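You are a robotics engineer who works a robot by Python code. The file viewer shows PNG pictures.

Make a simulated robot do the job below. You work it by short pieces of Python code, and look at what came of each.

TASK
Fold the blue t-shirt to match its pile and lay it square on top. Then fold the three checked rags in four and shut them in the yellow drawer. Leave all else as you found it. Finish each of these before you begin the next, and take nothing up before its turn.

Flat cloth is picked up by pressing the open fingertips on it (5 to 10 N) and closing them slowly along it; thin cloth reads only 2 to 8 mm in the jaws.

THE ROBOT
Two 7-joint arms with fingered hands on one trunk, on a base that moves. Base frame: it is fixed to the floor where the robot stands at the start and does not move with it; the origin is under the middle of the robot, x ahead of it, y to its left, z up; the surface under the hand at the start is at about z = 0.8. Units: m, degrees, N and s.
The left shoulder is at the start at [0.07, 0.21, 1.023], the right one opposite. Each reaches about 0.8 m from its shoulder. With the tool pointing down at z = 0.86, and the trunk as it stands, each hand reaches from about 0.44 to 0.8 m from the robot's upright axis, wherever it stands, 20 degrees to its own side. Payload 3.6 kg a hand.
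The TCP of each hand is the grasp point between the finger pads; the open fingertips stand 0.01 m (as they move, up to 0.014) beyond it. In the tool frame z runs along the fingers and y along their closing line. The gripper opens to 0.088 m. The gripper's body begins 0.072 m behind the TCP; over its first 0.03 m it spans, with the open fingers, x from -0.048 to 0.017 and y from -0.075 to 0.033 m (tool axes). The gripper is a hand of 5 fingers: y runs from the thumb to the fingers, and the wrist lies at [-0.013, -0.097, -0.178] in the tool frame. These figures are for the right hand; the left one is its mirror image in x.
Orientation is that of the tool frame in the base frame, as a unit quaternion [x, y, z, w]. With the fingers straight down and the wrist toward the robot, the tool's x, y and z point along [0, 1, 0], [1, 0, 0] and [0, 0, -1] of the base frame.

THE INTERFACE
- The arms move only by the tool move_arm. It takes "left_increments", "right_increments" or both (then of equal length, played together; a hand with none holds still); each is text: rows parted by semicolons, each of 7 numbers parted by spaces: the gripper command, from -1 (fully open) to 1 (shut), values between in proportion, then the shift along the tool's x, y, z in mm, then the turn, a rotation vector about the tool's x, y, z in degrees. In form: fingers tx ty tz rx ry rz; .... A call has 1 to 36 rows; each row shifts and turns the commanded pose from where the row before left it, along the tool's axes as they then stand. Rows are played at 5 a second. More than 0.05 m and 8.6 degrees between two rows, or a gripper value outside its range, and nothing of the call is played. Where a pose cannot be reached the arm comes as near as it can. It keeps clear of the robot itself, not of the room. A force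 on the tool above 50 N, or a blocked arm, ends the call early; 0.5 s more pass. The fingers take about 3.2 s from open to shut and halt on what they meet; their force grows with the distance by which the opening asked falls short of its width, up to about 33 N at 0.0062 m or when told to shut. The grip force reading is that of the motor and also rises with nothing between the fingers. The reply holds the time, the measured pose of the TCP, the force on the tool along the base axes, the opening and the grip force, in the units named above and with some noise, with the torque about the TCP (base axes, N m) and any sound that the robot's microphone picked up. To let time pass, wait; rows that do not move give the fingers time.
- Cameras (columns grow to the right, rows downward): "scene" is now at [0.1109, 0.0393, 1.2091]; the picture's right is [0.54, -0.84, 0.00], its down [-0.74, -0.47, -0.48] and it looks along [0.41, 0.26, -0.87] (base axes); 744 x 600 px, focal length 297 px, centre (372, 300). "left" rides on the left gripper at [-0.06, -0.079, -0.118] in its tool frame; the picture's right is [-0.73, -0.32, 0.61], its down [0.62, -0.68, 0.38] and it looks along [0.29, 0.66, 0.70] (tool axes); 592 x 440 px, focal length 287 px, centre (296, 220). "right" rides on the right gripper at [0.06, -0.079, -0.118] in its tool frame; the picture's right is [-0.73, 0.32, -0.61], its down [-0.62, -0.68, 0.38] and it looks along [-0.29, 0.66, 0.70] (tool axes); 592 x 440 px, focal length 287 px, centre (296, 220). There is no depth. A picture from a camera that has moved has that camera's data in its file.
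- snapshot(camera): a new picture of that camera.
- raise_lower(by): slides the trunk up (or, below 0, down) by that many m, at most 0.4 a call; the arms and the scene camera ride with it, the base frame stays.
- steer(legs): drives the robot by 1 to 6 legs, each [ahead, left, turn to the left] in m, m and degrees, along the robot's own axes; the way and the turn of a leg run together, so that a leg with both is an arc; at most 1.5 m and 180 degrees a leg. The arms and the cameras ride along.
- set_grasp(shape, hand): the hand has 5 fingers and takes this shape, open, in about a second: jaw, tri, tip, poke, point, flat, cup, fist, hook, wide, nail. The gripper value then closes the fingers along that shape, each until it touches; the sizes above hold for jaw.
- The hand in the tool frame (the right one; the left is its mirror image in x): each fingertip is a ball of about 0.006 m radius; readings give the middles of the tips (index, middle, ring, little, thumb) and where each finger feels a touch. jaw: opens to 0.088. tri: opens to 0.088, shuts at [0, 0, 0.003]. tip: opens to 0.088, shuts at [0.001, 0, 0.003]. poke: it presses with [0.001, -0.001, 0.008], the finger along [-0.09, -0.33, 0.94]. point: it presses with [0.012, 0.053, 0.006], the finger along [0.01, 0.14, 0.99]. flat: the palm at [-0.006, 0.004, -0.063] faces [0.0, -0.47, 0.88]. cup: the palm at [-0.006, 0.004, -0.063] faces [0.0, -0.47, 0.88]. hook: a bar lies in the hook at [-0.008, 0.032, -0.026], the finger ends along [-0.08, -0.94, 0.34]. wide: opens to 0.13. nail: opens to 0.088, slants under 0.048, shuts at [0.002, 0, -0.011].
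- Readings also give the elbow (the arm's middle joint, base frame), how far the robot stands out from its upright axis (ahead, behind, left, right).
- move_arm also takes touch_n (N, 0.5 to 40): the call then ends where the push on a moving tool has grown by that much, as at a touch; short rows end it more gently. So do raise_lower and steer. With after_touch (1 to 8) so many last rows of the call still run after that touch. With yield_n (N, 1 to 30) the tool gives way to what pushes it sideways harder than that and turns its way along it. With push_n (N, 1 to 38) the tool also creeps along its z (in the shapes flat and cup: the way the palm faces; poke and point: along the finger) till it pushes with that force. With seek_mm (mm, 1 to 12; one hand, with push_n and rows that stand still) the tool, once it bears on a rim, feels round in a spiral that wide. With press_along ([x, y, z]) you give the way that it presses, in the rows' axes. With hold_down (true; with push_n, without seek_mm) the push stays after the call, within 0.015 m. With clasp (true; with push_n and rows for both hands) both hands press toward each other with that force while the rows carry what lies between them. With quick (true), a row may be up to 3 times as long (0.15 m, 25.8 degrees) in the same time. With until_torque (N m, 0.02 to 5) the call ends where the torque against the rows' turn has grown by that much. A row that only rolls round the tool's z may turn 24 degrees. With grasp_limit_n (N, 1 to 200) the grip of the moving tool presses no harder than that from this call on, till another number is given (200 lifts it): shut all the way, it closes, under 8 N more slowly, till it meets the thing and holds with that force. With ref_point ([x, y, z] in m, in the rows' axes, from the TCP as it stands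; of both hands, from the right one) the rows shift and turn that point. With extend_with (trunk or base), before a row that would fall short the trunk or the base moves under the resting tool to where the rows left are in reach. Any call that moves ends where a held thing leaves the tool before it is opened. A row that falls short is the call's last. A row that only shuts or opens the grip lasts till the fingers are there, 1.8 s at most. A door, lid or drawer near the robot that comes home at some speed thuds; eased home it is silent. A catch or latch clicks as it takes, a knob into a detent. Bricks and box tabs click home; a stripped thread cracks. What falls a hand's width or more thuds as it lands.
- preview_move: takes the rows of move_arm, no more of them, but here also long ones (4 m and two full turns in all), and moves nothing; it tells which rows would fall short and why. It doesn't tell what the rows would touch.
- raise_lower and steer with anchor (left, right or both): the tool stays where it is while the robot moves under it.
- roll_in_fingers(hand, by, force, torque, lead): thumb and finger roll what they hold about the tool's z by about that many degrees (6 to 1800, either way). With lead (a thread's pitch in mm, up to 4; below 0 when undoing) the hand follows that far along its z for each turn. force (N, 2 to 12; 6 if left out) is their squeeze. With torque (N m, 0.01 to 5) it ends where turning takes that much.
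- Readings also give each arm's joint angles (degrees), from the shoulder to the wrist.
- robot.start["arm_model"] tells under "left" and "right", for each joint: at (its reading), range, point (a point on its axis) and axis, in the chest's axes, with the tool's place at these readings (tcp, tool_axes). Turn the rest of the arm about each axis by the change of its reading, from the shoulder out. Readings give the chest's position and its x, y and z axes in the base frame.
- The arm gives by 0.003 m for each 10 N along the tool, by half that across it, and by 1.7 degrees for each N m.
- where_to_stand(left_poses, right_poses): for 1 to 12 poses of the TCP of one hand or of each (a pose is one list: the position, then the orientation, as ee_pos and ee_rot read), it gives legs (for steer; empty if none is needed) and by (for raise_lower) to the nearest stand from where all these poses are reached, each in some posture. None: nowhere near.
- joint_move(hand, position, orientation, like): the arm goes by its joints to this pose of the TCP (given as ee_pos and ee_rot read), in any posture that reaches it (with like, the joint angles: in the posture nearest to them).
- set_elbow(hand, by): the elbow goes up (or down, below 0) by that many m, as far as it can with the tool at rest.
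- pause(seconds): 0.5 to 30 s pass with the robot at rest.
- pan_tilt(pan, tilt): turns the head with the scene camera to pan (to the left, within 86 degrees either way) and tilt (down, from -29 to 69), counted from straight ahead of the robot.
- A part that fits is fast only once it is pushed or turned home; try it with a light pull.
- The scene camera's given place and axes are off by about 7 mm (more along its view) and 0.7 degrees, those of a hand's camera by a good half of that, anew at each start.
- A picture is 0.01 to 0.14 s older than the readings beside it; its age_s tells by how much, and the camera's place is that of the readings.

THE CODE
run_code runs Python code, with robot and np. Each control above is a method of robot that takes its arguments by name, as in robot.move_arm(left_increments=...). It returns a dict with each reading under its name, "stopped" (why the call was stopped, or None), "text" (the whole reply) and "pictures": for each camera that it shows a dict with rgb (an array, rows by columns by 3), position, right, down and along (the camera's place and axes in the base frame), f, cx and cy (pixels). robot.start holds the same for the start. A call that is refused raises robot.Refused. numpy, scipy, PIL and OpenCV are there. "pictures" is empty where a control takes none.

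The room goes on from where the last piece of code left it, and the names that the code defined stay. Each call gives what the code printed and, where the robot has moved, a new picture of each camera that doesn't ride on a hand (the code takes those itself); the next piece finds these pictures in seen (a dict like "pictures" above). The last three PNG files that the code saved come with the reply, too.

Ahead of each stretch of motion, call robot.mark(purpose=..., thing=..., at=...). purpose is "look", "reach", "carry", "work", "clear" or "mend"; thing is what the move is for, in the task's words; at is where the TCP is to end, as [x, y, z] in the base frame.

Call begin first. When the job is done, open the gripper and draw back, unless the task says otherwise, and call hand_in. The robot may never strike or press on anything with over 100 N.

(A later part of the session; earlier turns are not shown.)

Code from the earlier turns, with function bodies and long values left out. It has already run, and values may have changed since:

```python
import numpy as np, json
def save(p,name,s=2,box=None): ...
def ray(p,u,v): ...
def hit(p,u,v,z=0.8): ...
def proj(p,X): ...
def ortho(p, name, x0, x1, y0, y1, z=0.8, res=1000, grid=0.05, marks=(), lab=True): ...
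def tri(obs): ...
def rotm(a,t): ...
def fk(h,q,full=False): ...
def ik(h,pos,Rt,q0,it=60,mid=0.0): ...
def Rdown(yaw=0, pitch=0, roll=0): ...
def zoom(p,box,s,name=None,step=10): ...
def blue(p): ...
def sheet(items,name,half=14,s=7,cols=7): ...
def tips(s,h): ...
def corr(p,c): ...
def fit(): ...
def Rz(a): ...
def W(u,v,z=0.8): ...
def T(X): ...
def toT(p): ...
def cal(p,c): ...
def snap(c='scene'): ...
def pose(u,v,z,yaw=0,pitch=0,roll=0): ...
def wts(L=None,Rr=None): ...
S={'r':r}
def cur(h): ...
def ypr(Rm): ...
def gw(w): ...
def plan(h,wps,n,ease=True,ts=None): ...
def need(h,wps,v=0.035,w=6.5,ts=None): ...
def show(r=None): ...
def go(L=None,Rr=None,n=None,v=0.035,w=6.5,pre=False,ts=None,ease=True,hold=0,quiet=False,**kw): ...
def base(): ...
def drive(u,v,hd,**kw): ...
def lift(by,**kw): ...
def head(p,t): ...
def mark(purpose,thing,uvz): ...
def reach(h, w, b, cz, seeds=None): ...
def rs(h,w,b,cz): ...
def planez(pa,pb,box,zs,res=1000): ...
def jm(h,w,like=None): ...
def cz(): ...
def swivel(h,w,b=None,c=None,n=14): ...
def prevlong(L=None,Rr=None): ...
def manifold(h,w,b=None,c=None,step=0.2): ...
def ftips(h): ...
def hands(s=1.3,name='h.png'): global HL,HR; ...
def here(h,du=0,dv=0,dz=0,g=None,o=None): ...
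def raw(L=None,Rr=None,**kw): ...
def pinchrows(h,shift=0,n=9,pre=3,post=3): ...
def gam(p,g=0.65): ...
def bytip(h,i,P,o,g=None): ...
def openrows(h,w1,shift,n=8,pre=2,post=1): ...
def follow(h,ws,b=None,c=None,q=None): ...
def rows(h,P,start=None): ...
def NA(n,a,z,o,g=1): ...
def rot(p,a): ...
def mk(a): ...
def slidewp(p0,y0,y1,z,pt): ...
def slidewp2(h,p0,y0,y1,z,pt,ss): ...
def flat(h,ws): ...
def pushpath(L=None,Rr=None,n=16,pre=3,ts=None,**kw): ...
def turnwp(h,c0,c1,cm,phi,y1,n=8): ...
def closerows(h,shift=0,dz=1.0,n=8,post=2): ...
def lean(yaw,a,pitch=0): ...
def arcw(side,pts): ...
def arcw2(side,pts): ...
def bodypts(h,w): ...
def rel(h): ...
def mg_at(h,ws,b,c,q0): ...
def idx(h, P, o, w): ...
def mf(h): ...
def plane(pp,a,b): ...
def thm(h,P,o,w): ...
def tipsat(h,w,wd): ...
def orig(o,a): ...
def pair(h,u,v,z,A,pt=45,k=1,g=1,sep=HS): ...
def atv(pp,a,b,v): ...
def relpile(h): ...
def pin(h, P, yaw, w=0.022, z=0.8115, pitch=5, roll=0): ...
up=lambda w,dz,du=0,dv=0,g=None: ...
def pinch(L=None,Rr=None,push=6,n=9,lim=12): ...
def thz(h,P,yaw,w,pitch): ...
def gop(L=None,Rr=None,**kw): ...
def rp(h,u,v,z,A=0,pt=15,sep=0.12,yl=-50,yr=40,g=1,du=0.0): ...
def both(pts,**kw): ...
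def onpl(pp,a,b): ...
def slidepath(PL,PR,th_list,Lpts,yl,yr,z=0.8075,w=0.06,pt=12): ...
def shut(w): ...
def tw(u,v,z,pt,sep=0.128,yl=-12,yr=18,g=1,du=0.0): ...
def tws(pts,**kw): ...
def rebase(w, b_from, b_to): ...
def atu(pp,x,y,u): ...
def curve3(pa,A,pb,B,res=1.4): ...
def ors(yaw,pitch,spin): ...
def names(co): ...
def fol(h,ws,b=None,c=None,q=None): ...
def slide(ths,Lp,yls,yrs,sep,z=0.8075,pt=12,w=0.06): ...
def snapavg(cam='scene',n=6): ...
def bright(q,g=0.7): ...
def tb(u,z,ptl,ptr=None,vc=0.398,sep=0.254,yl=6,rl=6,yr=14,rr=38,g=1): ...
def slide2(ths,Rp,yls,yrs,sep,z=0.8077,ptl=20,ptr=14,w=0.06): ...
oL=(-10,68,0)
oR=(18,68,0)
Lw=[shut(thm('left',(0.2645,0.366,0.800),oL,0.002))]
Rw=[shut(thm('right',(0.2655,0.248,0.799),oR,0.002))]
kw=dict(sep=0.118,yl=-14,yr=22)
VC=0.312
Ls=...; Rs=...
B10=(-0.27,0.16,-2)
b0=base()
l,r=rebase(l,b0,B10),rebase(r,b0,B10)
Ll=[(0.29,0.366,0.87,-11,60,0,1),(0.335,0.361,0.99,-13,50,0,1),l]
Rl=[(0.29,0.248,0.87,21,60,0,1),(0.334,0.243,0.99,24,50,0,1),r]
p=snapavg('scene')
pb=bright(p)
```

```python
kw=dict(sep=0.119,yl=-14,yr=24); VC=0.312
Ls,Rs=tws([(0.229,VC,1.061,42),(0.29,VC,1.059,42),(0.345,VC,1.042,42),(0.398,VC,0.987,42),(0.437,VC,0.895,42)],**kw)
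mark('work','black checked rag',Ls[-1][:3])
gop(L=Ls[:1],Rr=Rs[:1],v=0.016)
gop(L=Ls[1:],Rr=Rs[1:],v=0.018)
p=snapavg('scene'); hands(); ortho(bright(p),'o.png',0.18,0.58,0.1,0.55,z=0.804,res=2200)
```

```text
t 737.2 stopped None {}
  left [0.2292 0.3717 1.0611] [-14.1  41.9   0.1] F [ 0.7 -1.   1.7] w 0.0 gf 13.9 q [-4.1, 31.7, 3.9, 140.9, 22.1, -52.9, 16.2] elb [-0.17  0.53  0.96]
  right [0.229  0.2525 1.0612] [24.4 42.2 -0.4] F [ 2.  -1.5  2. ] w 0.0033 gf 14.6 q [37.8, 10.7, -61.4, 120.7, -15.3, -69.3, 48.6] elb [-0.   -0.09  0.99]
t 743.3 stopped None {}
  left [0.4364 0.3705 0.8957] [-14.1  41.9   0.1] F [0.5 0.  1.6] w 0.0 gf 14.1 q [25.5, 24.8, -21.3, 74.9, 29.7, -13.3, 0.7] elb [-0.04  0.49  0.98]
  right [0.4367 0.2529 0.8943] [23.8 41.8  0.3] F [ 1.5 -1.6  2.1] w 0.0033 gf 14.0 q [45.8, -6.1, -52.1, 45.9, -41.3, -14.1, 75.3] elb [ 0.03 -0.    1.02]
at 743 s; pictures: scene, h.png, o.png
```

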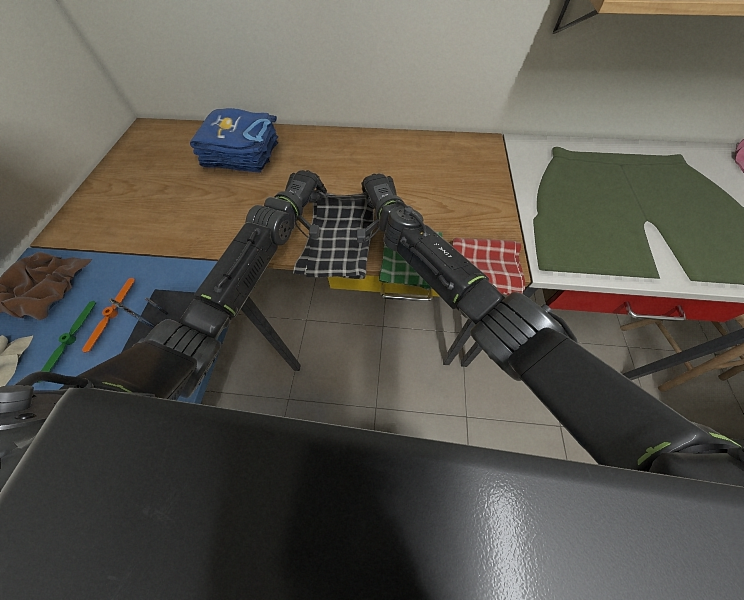

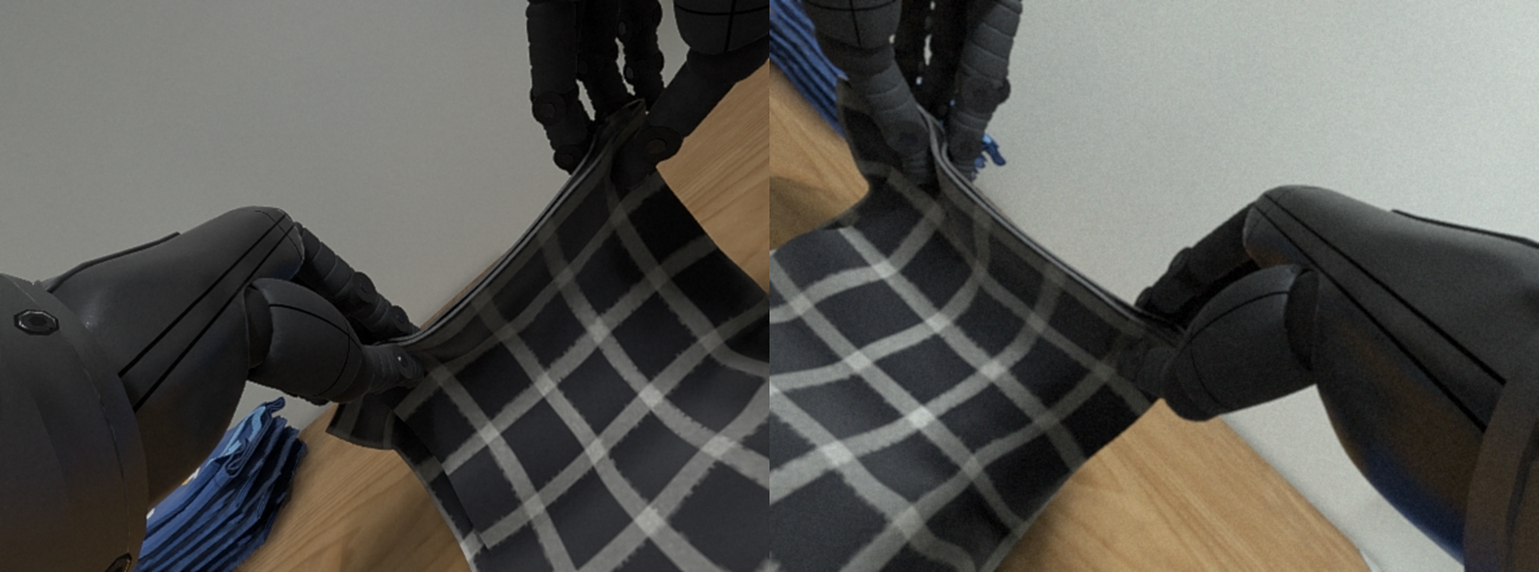

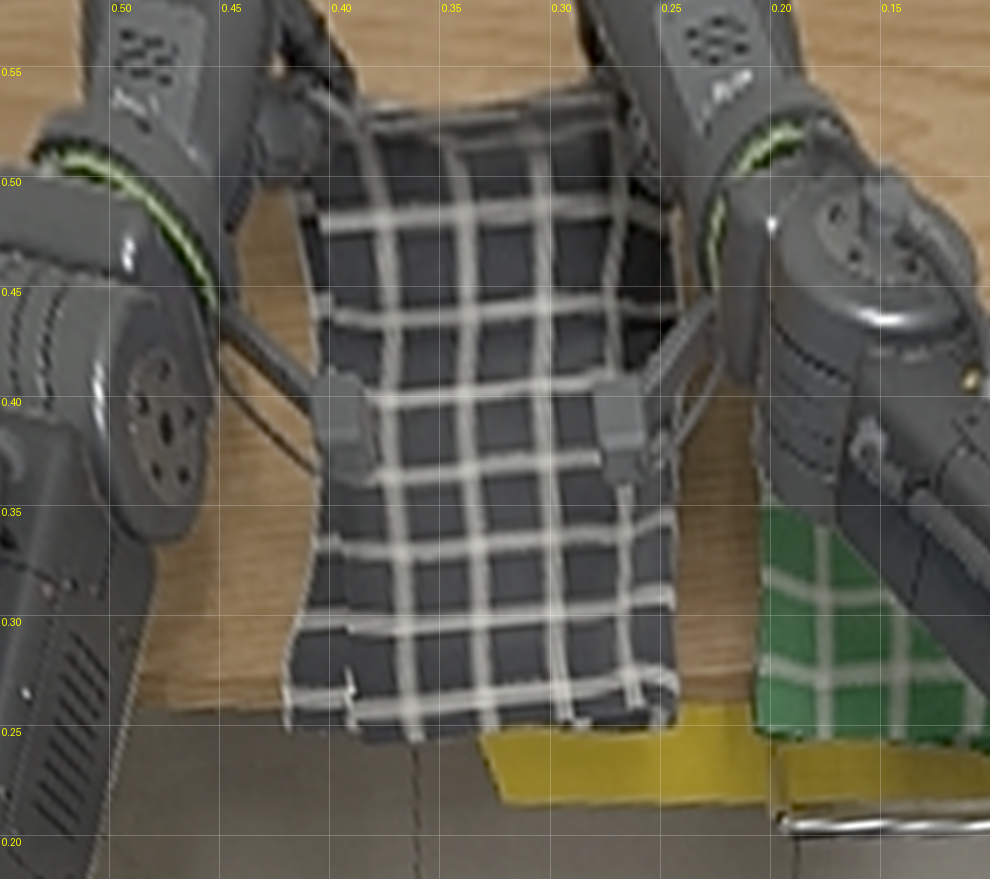

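```python
Ls,Rs=tws([(0.385,0.314,0.888,40),(0.33,0.317,0.873,38),(0.29,0.319,0.85,37),(0.272,0.32,0.826,36)],**kw)
mark('work','black checked rag',Ls[-1][:3])
gop(L=Ls,Rr=Rs,v=0.016)
p=snapavg('scene'); hands(); ortho(bright(p),'o.png',0.18,0.58,0.1,0.55,z=0.81,res=2200)
```

```text
t 747.6 stopped None {}
  left [0.273  0.3792 0.8259] [-13.5  36.3  -0.5] F [ 0.  -0.8  1.5] w 0.0 gf 13.8 q [-7.2, 25.1, -8.8, 101.4, 20.2, -16.1, 3.7] elb [-0.19  0.5   0.94]
  right [0.2725 0.2603 0.8256] [23.7 36.4 -0. ] F [ 1.4 -1.1  1.9] w 0.0033 gf 14.1 q [27.3, 7.6, -66.5, 81.3, -39.0, -37.5, 73.3] elb [-0.05 -0.07  0.96]
at 748 s; pictures: scene, h.png, o.png
```

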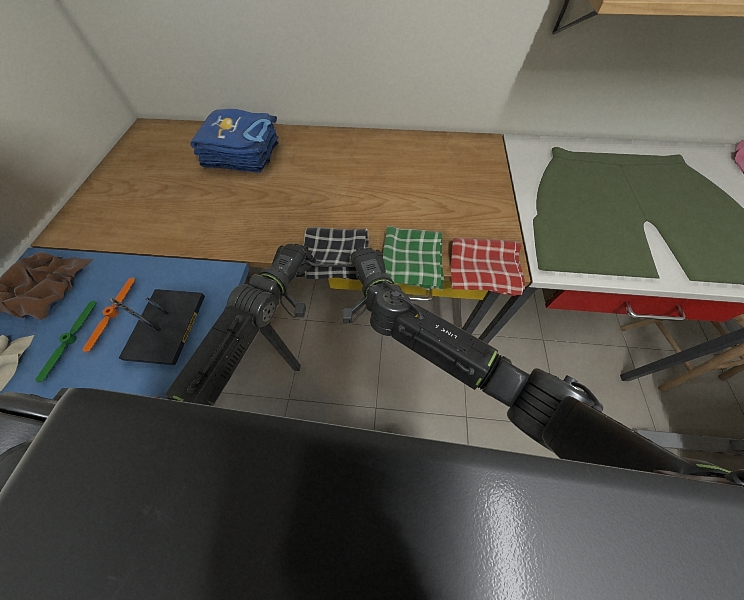

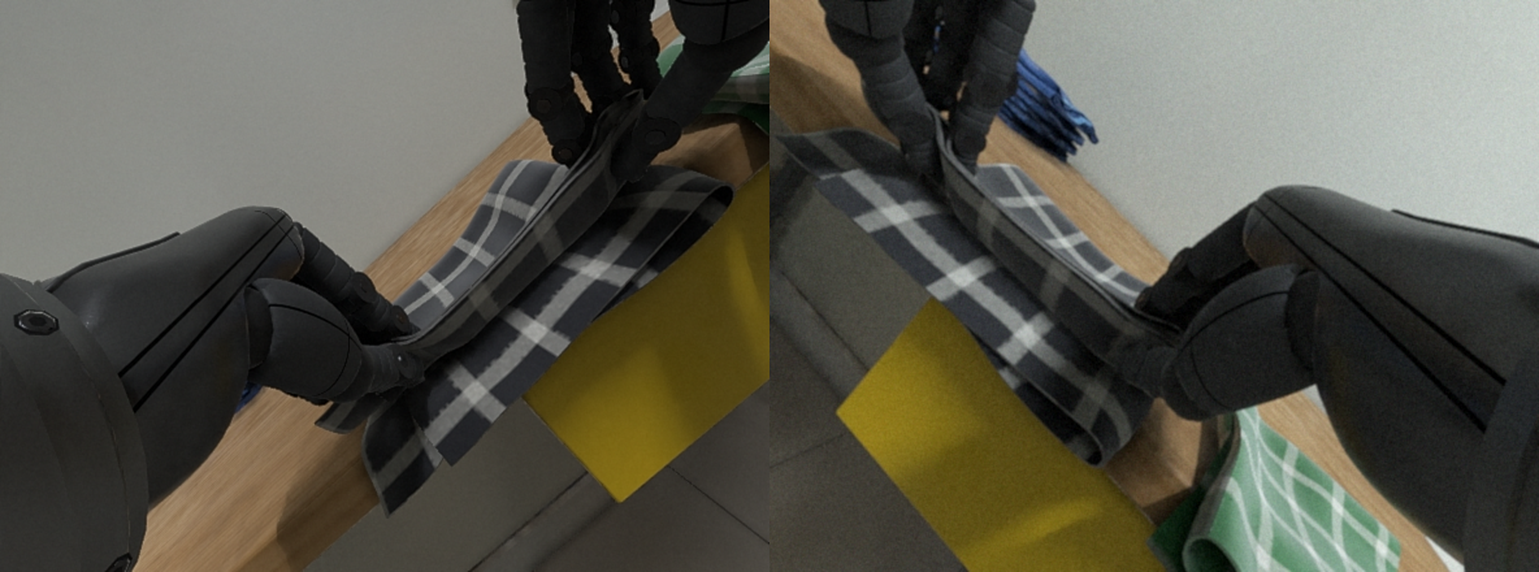

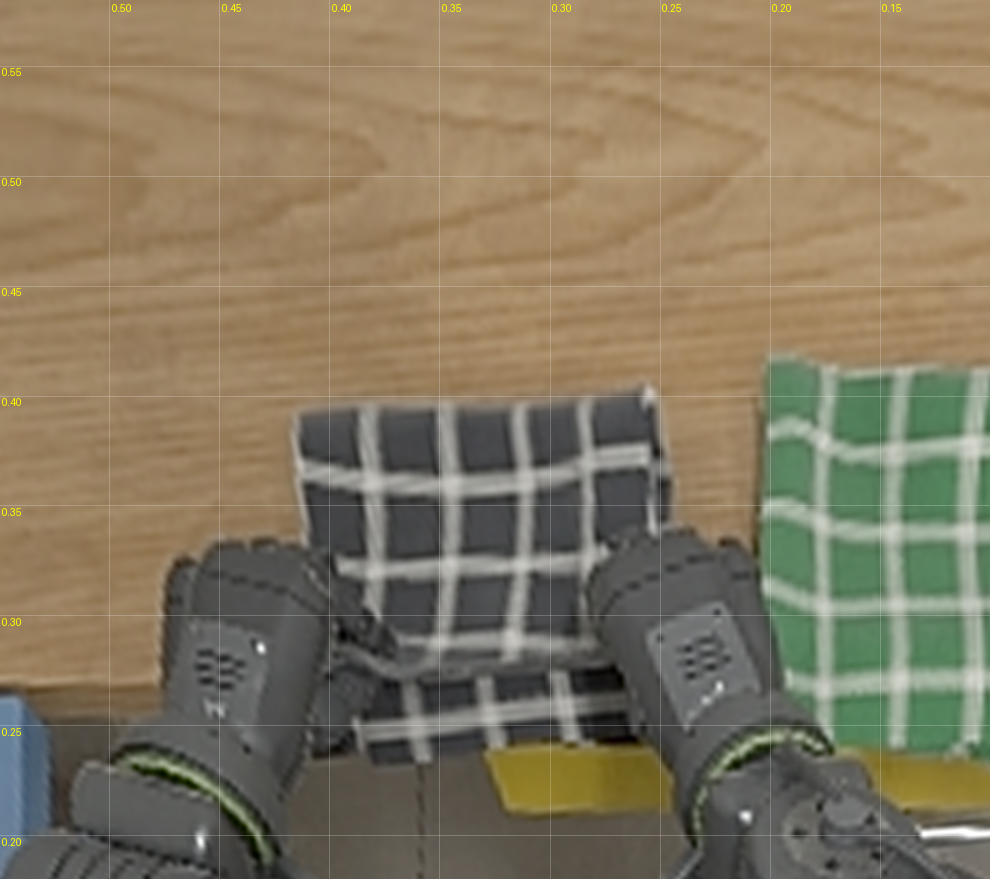

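```python
mark('clear','black checked rag',(0.23,0.39,0.84))
Ls=[shut(thm('left',(0.266,0.381,0.8145),(-14,36,0),0.002)),thm('left',(0.263,0.382,0.8135),(-14,38,0),0.012),thm('left',(0.253,0.385,0.815),(-14,42,0),0.03),thm('left',(0.212,0.396,0.82),(-14,45,0),0.04)]
Rs=[shut(thm('right',(0.266,0.258,0.8145),(24,36,0),0.004)),thm('right',(0.263,0.257,0.8135),(24,38,0),0.013),thm('right',(0.252,0.253,0.816),(23,42,0),0.03),thm('right',(0.208,0.24,0.821),(22,45,0),0.04)]
gop(L=Ls,Rr=Rs,n=14,ts=[0.15,0.42,0.7,1.0],ease=False)
p=snapavg('scene'); pb=bright(p); hands(); ortho(pb,'o.png',0.15,0.5,-0.2,0.5,z=0.81,res=1800)
zoom(pb,(320,255,500,315),7,'z.png')
```

```text
t 751.0 stopped None {}
  left [0.2279 0.3925 0.8399] [-14.5  44.5   0.3] F [0.7 1.1 2. ] w 0.0387 gf 0.1 q [-18.4, 27.1, -5.3, 106.9, 20.2, -3.1, 3.3] elb [-0.24  0.51  0.95]
  right [0.223  0.2459 0.8416] [22.5 44.6 -0.5] F [ 2.4 -2.6  2. ] w 0.0396 gf 0.0 q [17.3, 12.1, -65.4, 92.1, -57.9, -39.9, 81.8] elb [-0.1  -0.09  0.94]
at 751 s; pictures: scene, h.png, o.png, z.png
```

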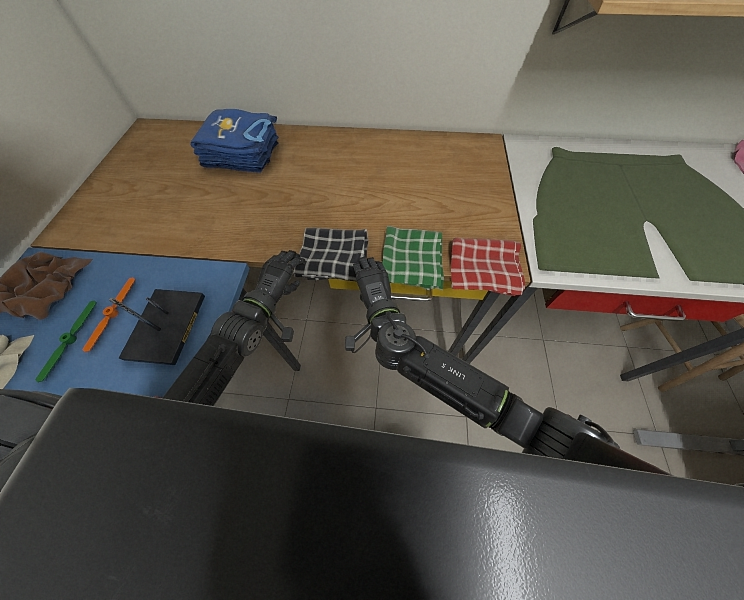

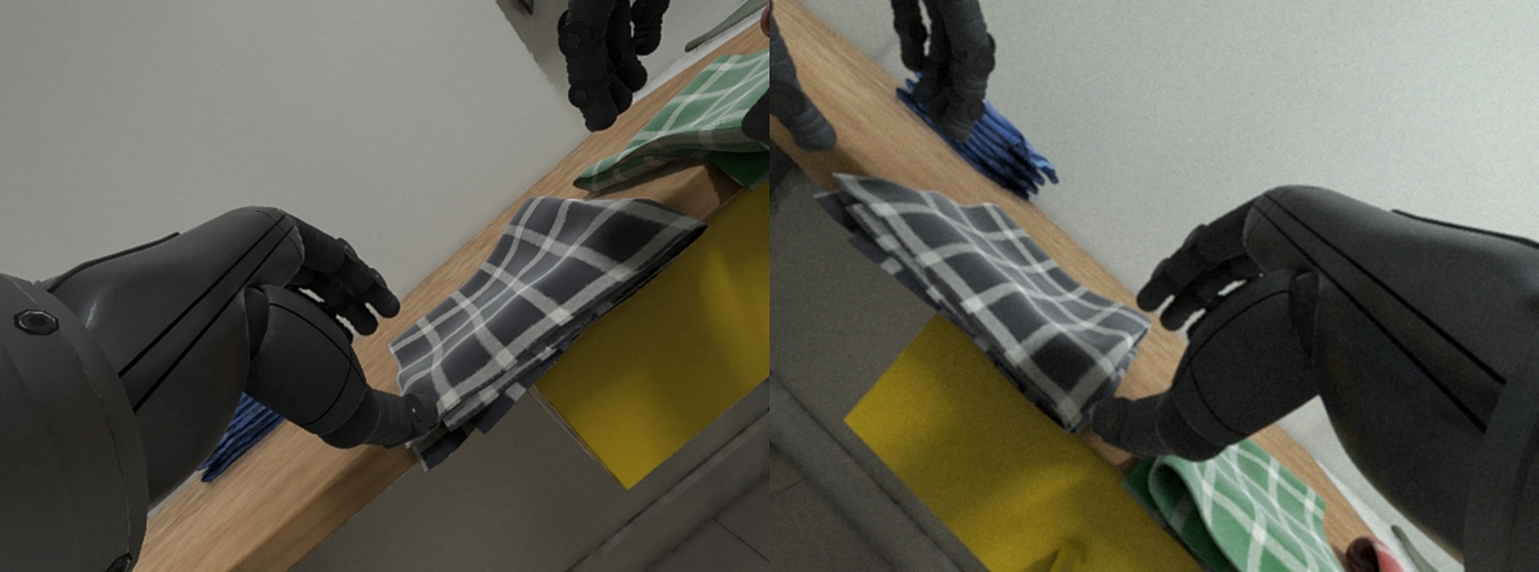

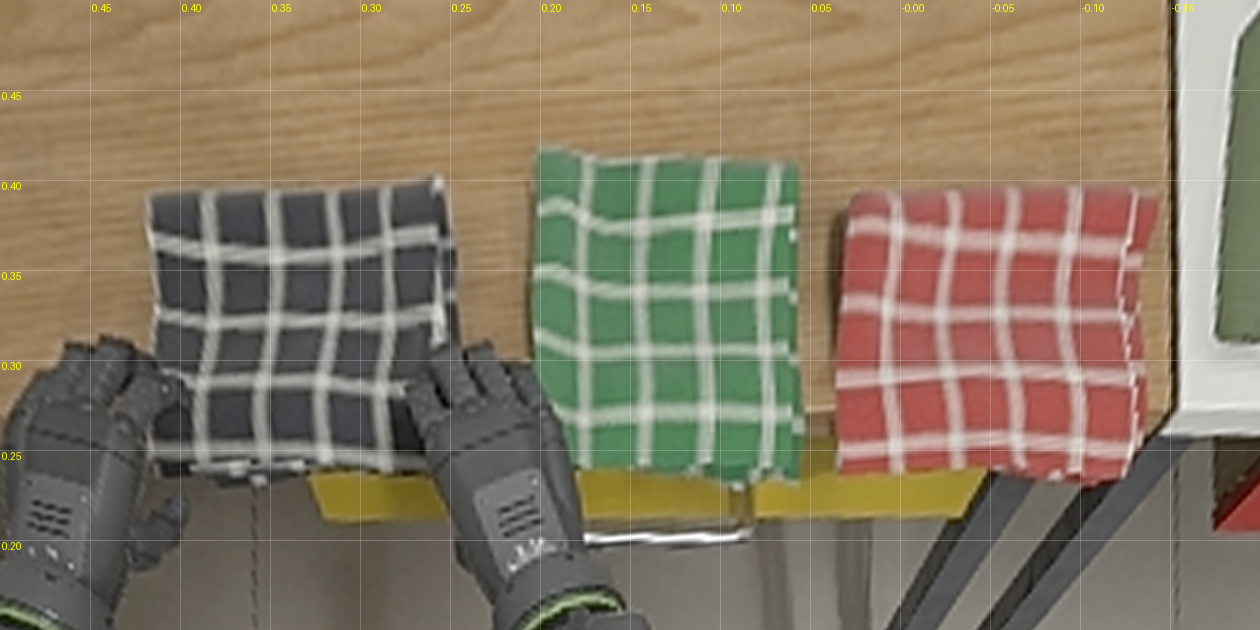

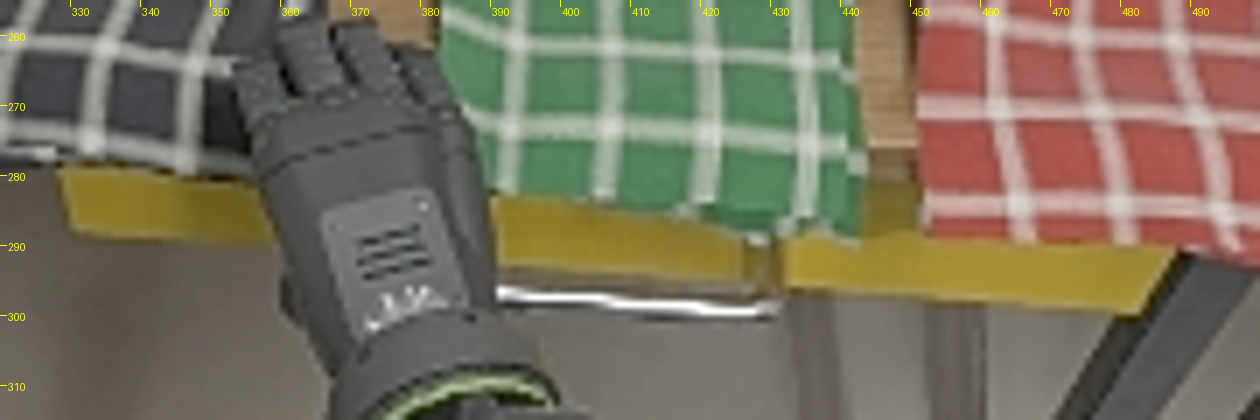

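```python
for b,c in [((-0.29,-0.06,0),1.08),((-0.30,-0.04,0),1.05),((-0.30,-0.06,0),1.12)]:
    print(b,c)
    fol('left',[(0.19,0.15,0.70,-8,55,0,0),(0.21,0.135,0.722,0,80,0,0),(0.26,0.135,0.722,0,80,0,0),(0.15,0.135,0.722,0,80,0,0),(0.05,0.135,0.722,0,80,0,0),(-0.02,0.135,0.722,0,80,0,0)],b=b,c=c)
print(S['r']['text'][:1500])
```

```text
(-0.29, -0.06, 0) 1.08
left [0.19, 0.15, 0.7, -8.0, 55.0, 0.0] [-19  15  -6 103  16  10  -3] err 0.000 mg 38 elb [-0.29  0.23  0.79] wr [-0.01  0.19  0.72] pin 0.54
   left [0.21, 0.135, 0.722, 0.0, 80.0, 0.0] [-10  10 -12  83  21  47 -14] err 0.000 mg 32 elb [-0.25  0.19  0.78] wr [0.02 0.15 0.66] pin 0.58
   left [0.26, 0.135, 0.722, 0.0, 80.0, 0.0] [  0  11 -16  74  27  47 -16] err 0.000 mg 33 elb [-0.19  0.2   0.78] wr [0.07 0.15 0.66] pin 0.56
   left [0.15, 0.135, 0.722, 0.0, 80.0, 0.0] [-19  15 -17  91  29  51 -21] err 0.000 mg 29 elb [-0.29  0.22  0.79] wr [-0.04  0.15  0.66] pin 0.59
   left [0.05, 0.135, 0.722, 0.0, 80.0, 0.0] [-35  18 -17 100  27  60 -22] err 0.000 mg 21 elb [-0.37  0.23  0.82] wr [-0.14  0.15  0.66] pin 0.62
   left [-0.02, 0.135, 0.722, 0.0, 80.0, 0.0] [-45  18 -16 102  23  67 -20] err 0.000 mg 13 elb [-0.41  0.23  0.85] wr [-0.21  0.15  0.66] pin 0.65
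(-0.3, -0.04, 0) 1.05
left [0.19, 0.15, 0.7, -8.0, 55.0, 0.0] [-18  11  -5 108  13   3  -4] err 0.000 mg 34 elb [-0.3   0.23  0.75] wr [-0.01  0.19  0.72] pin 0.54
   left [0.21, 0.135, 0.722, 0.0, 80.0, 0.0] [-10   7 -12  89  22  40 -18] err 0.000 mg 30 elb [-0.26  0.2   0.75] wr [0.02 0.15 0.66] pin 0.59
   left [0.26, 0.135, 0.722, 0.0, 80.0, 0.0] [  0  10 -17  80  30  42 -22] err 0.000 mg 33 elb [-0.2   0.21  0.75] wr [0.07 0.15 0.66] pin 0.57
   left [0.15, 0.135, 0.722, 0.0, 80.0, 0.0] [-18  15 -19  98  34  46 -29] err 0.000 mg 34 elb [-0.3   0.24  0.76] wr [-0.04  0.15  0.66] pin 0.59
   left [0.05, 0.135, 0.722, 0.0, 80.0, 0.0] [-34  20 -22 107  34  56 -31] err 0.000 mg 25 elb [-0.37  0.27  0.79] wr [-0.14  0.15  0.66] pin 0.61
   left [-0.02, 0.135, 0.722, 0.0, 80.0, 0.0] [-44  23 -23 109  31  65 -31] err 0.000 mg 16 elb [-0.41  0.28  0.83] wr [-0.21  0.15  0.66] pin 0.63
(-0.3, -0.06, 0) 1.12
left [0.19, 0.15, 0.7, -8.0, 55.0, 0.0] [-15  16  -9  92  17  17  -4] err 0.000 mg 38 elb [-0.28  0.23  0.83] wr [-0.01  0.19  0.72] pin 0.54
   left [0.21, 0.135, 0.722, 0.0, 80.0, 0.0] [ -4   9 -14  69  20  55 -12] err 0.000 mg 26 elb [-0.23  0.19  0.82] wr [0.02 0.15 0.66] pin 0.57
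   left [0.26, 0.135, 0.722, 0.0, 80.0, 0.0] [  6   9 -17  58  23  56 -11] err 0.000 mg 24 elb [-0.17  0.19  0.82] wr [0.07 0.15 0.66] pin 0.55
   left [0.15, 0.135, 0.722, 0.0, 80.0, 0.0] [-14  12 -16  78  24  57 -16] err 0.000 mg 23 elb [-0.28  0.21  0.82] wr [-0.04  0.15  0.66] pin 0.58
   left [0.05, 0.135, 0.722, 0.0, 80.0, 0.0] [-30  13 -15  88  21  64 -16] err 0.000 mg 17 elb [-0.36  0.21  0.85] wr [-0.14  0.15  0.66] pin 0.62
   left [-0.02, 0.135, 0.722, 0.0, 80.0, 0.0] [-40  12 -13  90  17  70 -14] err 0.000 mg 10 elb [-0.4   0.21  0.87] wr [-0.21  0.15  0.66] pin 0.65
time: 751.0
left_ee_pos: [0.1518, 0.4277, 0.8399]
left_ee_rot: [0.676, 0.633, 0.26, 0.275]
left_contact_force: [0.5, 1.2, 2.0]
left_wrist_torque: [0.0, 0.33, -0.17]
left_width: 0.0387
left_finger_force: 0.1
left_shape: jaw
left_fingertips: [[-0.0057, 0.0259, 0.0024], [0.0101, 0.0258, 0.0029], [0.023, 0.0263, -0.0002], [0.0358, 0.027, -0.0098], [0.001, -0.0263, 0.0032]]
left_joint angles: [-18.4, 27.1, -5.3, 106.9, 20.2, -3.1, 3.3]
left_elbow: [-0.33, 0.459, 0.953]
right_ee_pos: [0.174, 0.2827, 0.8416]
right_ee_rot: [0.442, 0.813, 0.332, 0.184]
right_contact_force: [2.8, -2.1, 2.0]
right_wrist_torque: [0.04, 0.31, 0.46]
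right_width: 0.0396
right_finger_force: 0.0
right_shape: jaw
right_fingertips: [[0.0042, 0.0255, 0.0026], [-0.0096, 0.0265, 0.0031], [-0.0231, 0.0259, 0.0005], [-0.0355, 0.0277, -0.0102], [-0.0001, -0.0272, 0.0022]]
right_joint angles: [17.3, 12.1, -65.4, 92.1, -57.9, -39.9, 81.8]
right_elbow: [-0.082, -0.107, 0.935]
left joints allow a turn about the tool's z of: [250.0, -30.0]
right joints allow a turn about the tool's z of: [50.0, -130.0]
trunk travel left (down, up): [-0.758, 0.182]
robot x, y, heading: [-0.2876, 0.1149, 8.4]
stands out: [0.52, 0.27, 0.42, 0.32]
chest position: [-0.2878, 0.1145, 1.2225]
chest axes: [[0.9891, 0.1473, -0.0016], [-0.1473, 0.9891, -0.0009], [0.0015, 0.0011, 1.0]]
head pan, tilt: [7.9, 60.1]
at 751 s; pictures: none, as the robot has not moved
```

```python
mark('reach','yellow drawer',(0.26,0.135,0.722))
drive(-0.30,-0.06,0)
lift(-0.12,anchor='right')
show()
Lw=[(0.19,0.16,0.721,-7,62,0,gw(0.038)),(0.205,0.135,0.722,0,80,0,gw(0.036))]
Rw=[(0.175,-0.05,0.86,14,48,0,gw(0.045)),(0.18,-0.15,0.87,8,52,0,gw(0.05))]
fol('left',Lw); fol('right',Rw)
gop(L=Lw,Rr=Rw,v=0.03)
head(10,58)
p=snapavg('scene'); pb=bright(p); hands()
```

```text
base [-0.305 -0.062  0.   ] None [0.52, 0.27, 0.42, 0.32]
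chest [-0.2844, -0.1143, 1.1026] None
t 755.6 stopped None {}
  left [0.1803 0.1835 0.7213] [-12.5  44.6   0.3] F [0.2 0.9 1.8] w 0.0387 gf 0.0 q [-18.5, 27.2, -5.3, 107.2, 18.8, -3.2, 4.8] elb [-0.29  0.29  0.83]
  right [0.1815 0.0371 0.8425] [24.2 44.6 -0. ] F [ 2.3 -3.2  2.1] w 0.0396 gf 0.1 q [25.4, 14.1, -64.9, 112.3, -34.4, -54.5, 60.3] elb [-0.09 -0.32  0.83]
left [0.19, 0.16, 0.721, -7.0, 62.0, 0.0] [-15  16  -7  94  17  22  -3] err 0.000 mg 39 elb [-0.29  0.23  0.81] wr [-0.01  0.2   0.72] pin 0.53
   left [0.205, 0.135, 0.722, 0.0, 80.0, 0.0] [ -6   9 -13  75  21  51 -13] err 0.000 mg 29 elb [-0.24  0.19  0.8 ] wr [0.01 0.15 0.66] pin 0.58
right [0.175, -0.05, 0.86, 14.0, 48.0, 0.0] [  9  16 -49 122 -41 -52  53] err 0.000 mg 21 elb [-0.17 -0.34  0.81] wr [-0.01 -0.11  0.91]
   right [0.18, -0.15, 0.87, 8.0, 52.0, 0.0] [  0  26 -36 129 -42 -45  57] err 0.000 mg 14 elb [-0.21 -0.39  0.82] wr [-0.02 -0.19  0.9 ]
t 758.7 stopped None {}
  left [0.2051 0.1351 0.7212] [-0.4 79.7  0.6] F [0.3 2.3 3.3] w 0.0366 gf 0.0 q [-7.9, 4.6, -6.3, 75.8, 10.5, 49.5, -6.9] elb [-0.24  0.17  0.8 ]
  right [ 0.1798 -0.1492  0.8687] [ 7.9 51.8  0. ] F [ 2.7 -2.3  0.9] w 0.0483 gf 0.0 q [12.7, 37.7, -52.2, 130.1, -45.8, -57.2, 72.7] elb [-0.16 -0.44  0.86]
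at 760 s; pictures: scene, h.png
```

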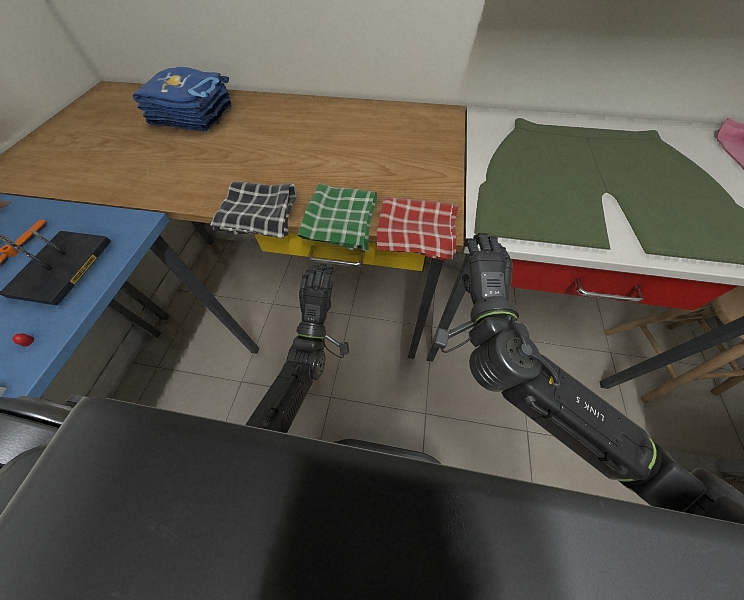

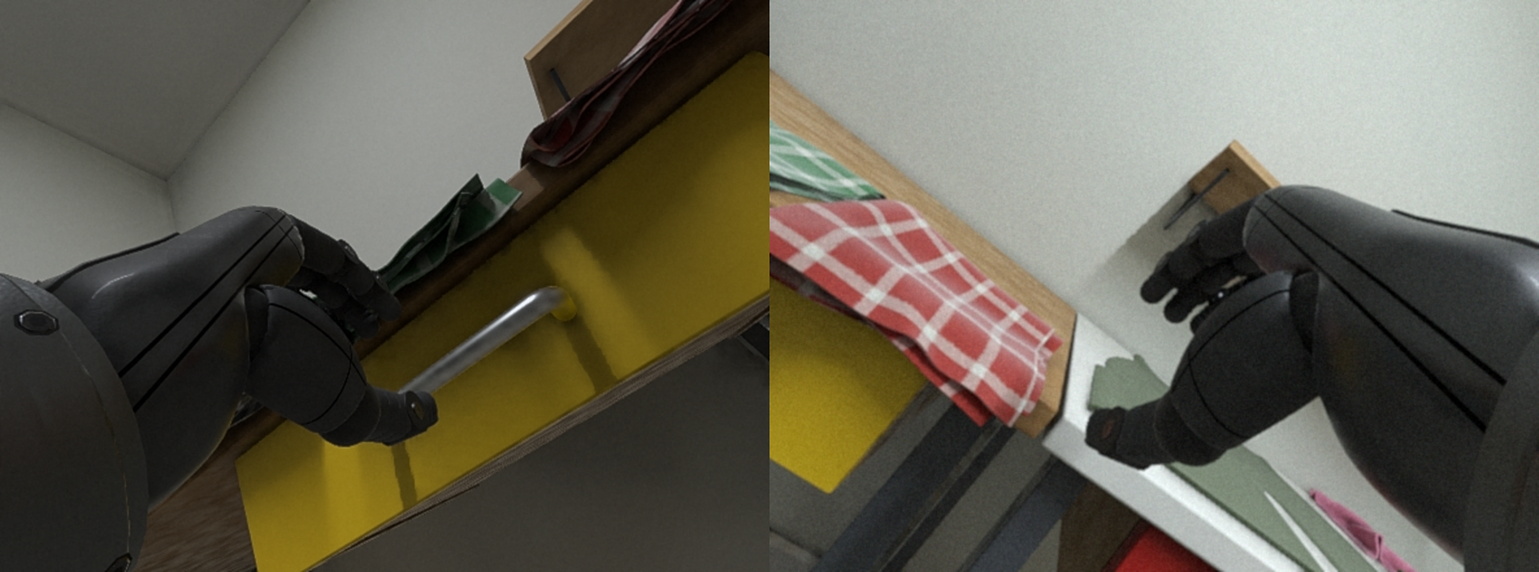

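```python
pl=bright(snapavg('left')); zoom(pl,(280,100,500,330),5,'zl.png'); zoom(pb,(250,215,440,285),7,'z.png')
```

```text
at 760 s; pictures: zl.png, z.png
```

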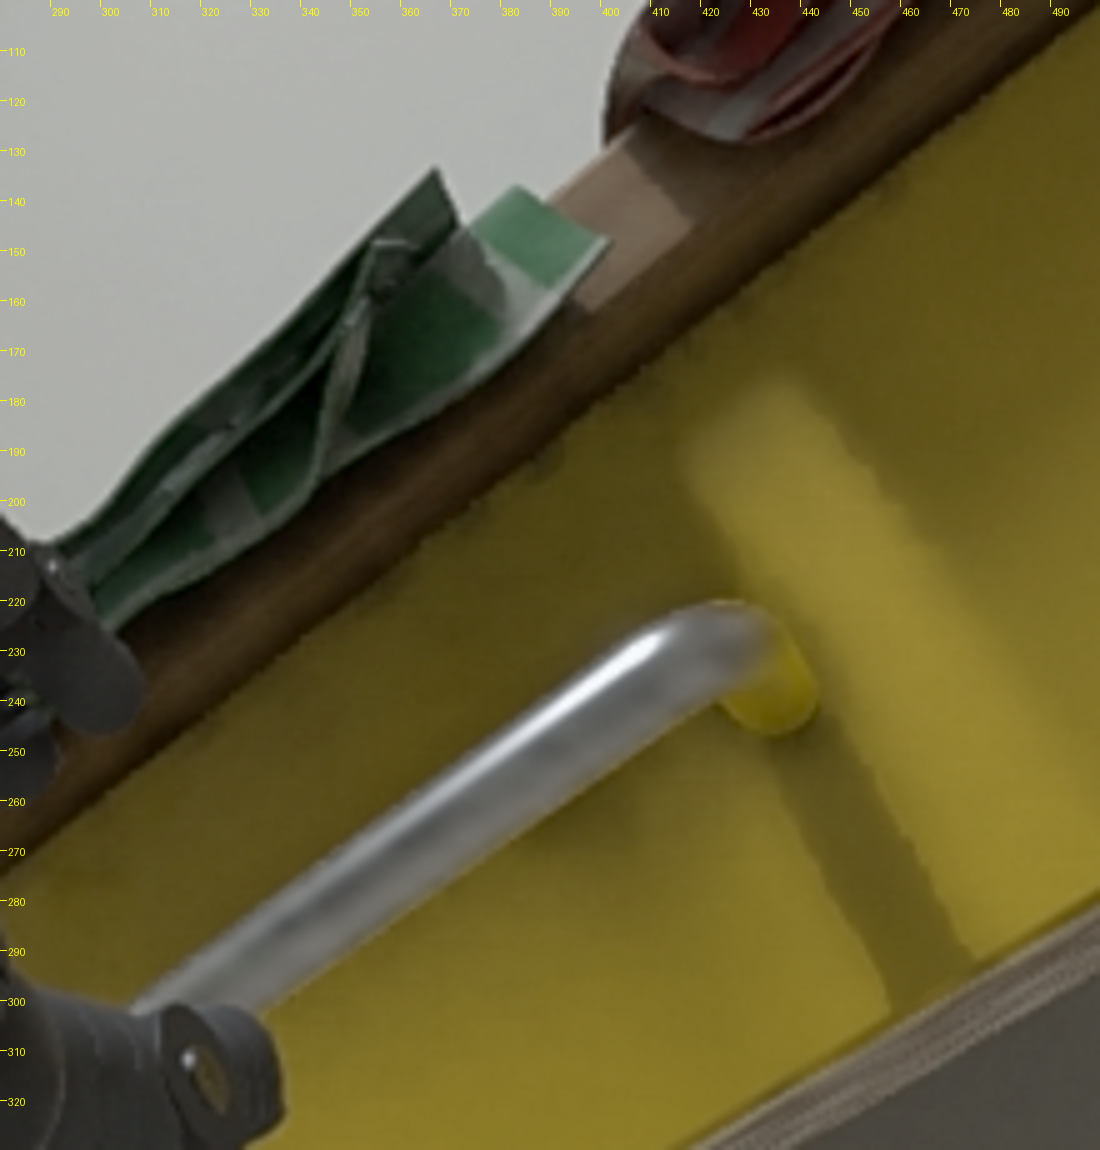

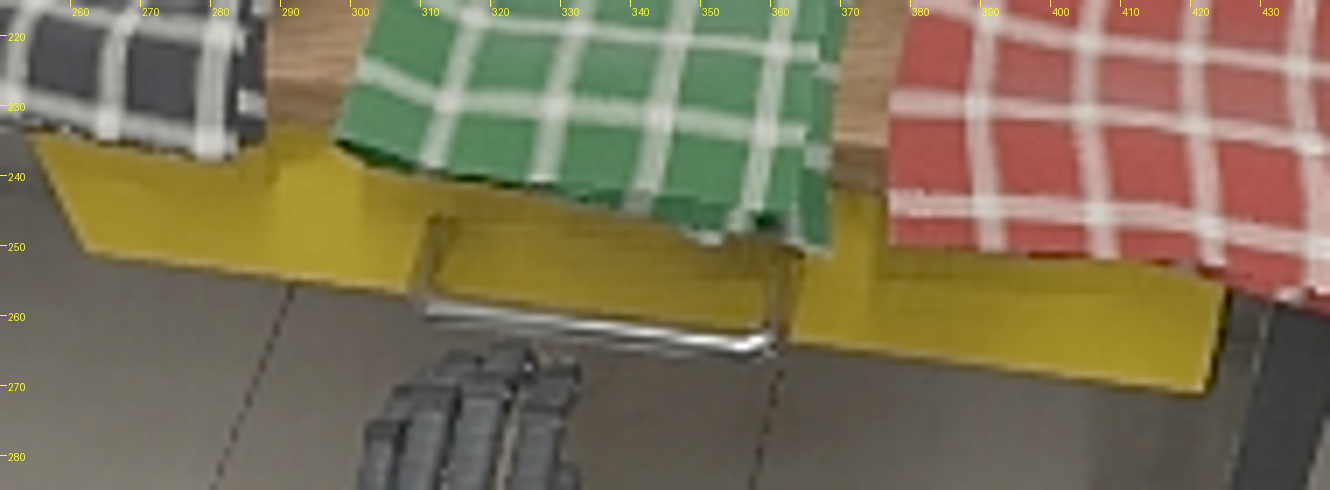

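```python
print('bar corner',tri([(pl,421,229),(pb,358.5,264)]))
print('post foot',tri([(pl,435,238),(pb,362.5,250)]))
print('green bottom corner',tri([(pl,402,148),(pb,368.5,251)]))
print('green 2',tri([(pl,342,197),(pb,352,249.5)]))
for u in (0.245,0.25,0.255,0.26):
    print(u,np.round(atu(pl,360,271,u),4),np.round(atu(pb,335,262,u),4))
print(np.round(atu(pb,262,251,0.288),3),np.round(atu(pb,421.5,271,0.288),3))
```

```text
bar corner (array([0.25631895, 0.07458128, 0.71895342]), [array([-1.1,  0.5]), array([0.3, 0.1])])
post foot (array([0.29976547, 0.07209157, 0.72104822]), [array([-2.1,  1. ]), array([0.6, 0.1])])
green bottom corner (array([0.25584524, 0.04888866, 0.77224952]), [array([-0.3,  0.2]), array([0.1, 0. ])])
green 2 (array([0.25459406, 0.09454091, 0.77068185]), [array([ 8.5, -4.9]), array([-3.1, -0.1])])
0.245 [0.245  0.1181 0.7162] [0.245  0.1301 0.7295]
0.25 [0.25   0.1194 0.7177] [0.25   0.1322 0.723 ]
0.255 [0.255  0.1206 0.7193] [0.255  0.1342 0.7164]
0.26 [0.26   0.1219 0.7209] [0.26   0.1363 0.7099]
[0.288 0.35  0.679] [ 0.288 -0.08   0.683]
at 760 s; pictures: none, as the robot has not moved
```

```python
oH=(0,80,0)
gop(L=[(0.263,0.132,0.719,*oH,gw(0.034))],n=7,quiet=True)
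r=gop(L=[(0.263,0.132,0.719,*oH,1)],n=6,hold=3,grasp_limit_n=28)
print([l for l in r['text'].split('\n') if 'left' in l and ('touch' in l or 'fingertips' in l)])
hands()
```

```text
t 763.8 stopped None {'left_touch': [[-0.005, 0.0013, -0.0044], [0.0068, -0.0009, -0.0041], [0.0223, 0.0024, -0.0076], [0.0362, 0.003, -0.01], [-0.0012, -0.0073, -0.0068]]}
  left [0.2662 0.1322 0.7182] [-3.  79.5  3.2] F [5.9 2.3 2.8] w 0.0015 gf 27.6 q [3.7, 3.7, -6.9, 63.2, 10.0, 50.4, -6.3] elb [-0.18  0.17  0.8 ]
  right [ 0.1805 -0.1492  0.8689] [ 8.  51.8 -0.2] F [ 3.4 -2.6  0.5] w 0.0483 gf 0.1 q [12.6, 37.8, -52.2, 130.4, -45.9, -57.3, 72.6] elb [-0.16 -0.44  0.86]
['left_fingertips: [[-0.0051, 0.0001, 0.0015], [0.0087, -0.0009, -0.0003], [0.022, 0.0009, 0.0002], [0.036, 0.0052, -0.0096], [0.0002, -0.0078, 0.0009]]', 'left_touch: [[-0.005, 0.0013, -0.0044], [0.0068, -0.0009, -0.0041], [0.0223, 0.0024, -0.0076], [0.0362, 0.003, -0.01], [-0.0012, -0.0073, -0.0068]]']
at 764 s; pictures: scene, h.png
```

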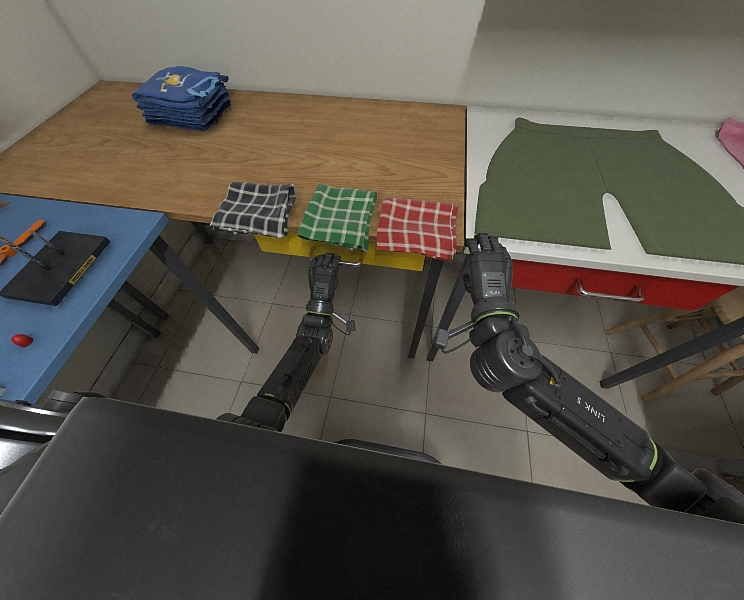

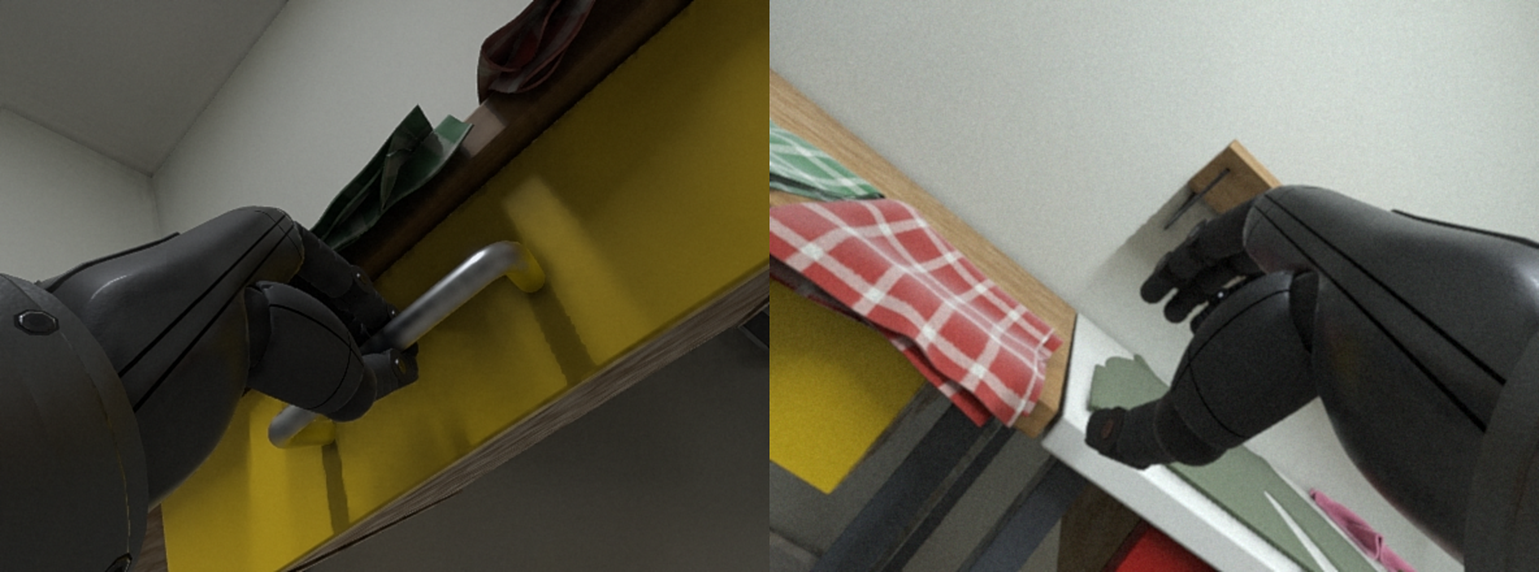

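```python
P,Rm=cur('left'); oH2=tuple(ypr(Rm))
mark('work','yellow drawer',(0.02,0.132,0.719))
r=gop(L=[(0.185,P[1],P[2],*oH2,1)],n=10,hold=2)
print([l for l in r['text'].split('\n') if 'sound' in l or 'hear' in l])
hands()
```

```text
t 766.3 stopped None {'left_touch': [[-0.0046, 0.0008, -0.0041], [0.0055, -0.0009, -0.0033], [0.0238, 0.0008, -0.0069], [0.0352, 0.0029, -0.0096], [-0.0009, -0.0067, -0.0075]]}
  left [0.1848 0.1321 0.7184] [-4.1 79.6  4. ] F [8.1 1.9 1.5] w 0.0018 gf 28.3 q [-11.6, 4.6, -6.4, 78.9, 9.9, 50.1, -7.4] elb [-0.27  0.17  0.8 ]
  right [ 0.1805 -0.1492  0.8686] [ 8.1 51.7 -0.1] F [ 3.4 -2.5  0.6] w 0.0483 gf 0.2 q [12.6, 37.8, -52.2, 130.3, -45.9, -57.3, 72.6] elb [-0.16 -0.44  0.86]
[]
at 766 s; pictures: scene, h.png
```

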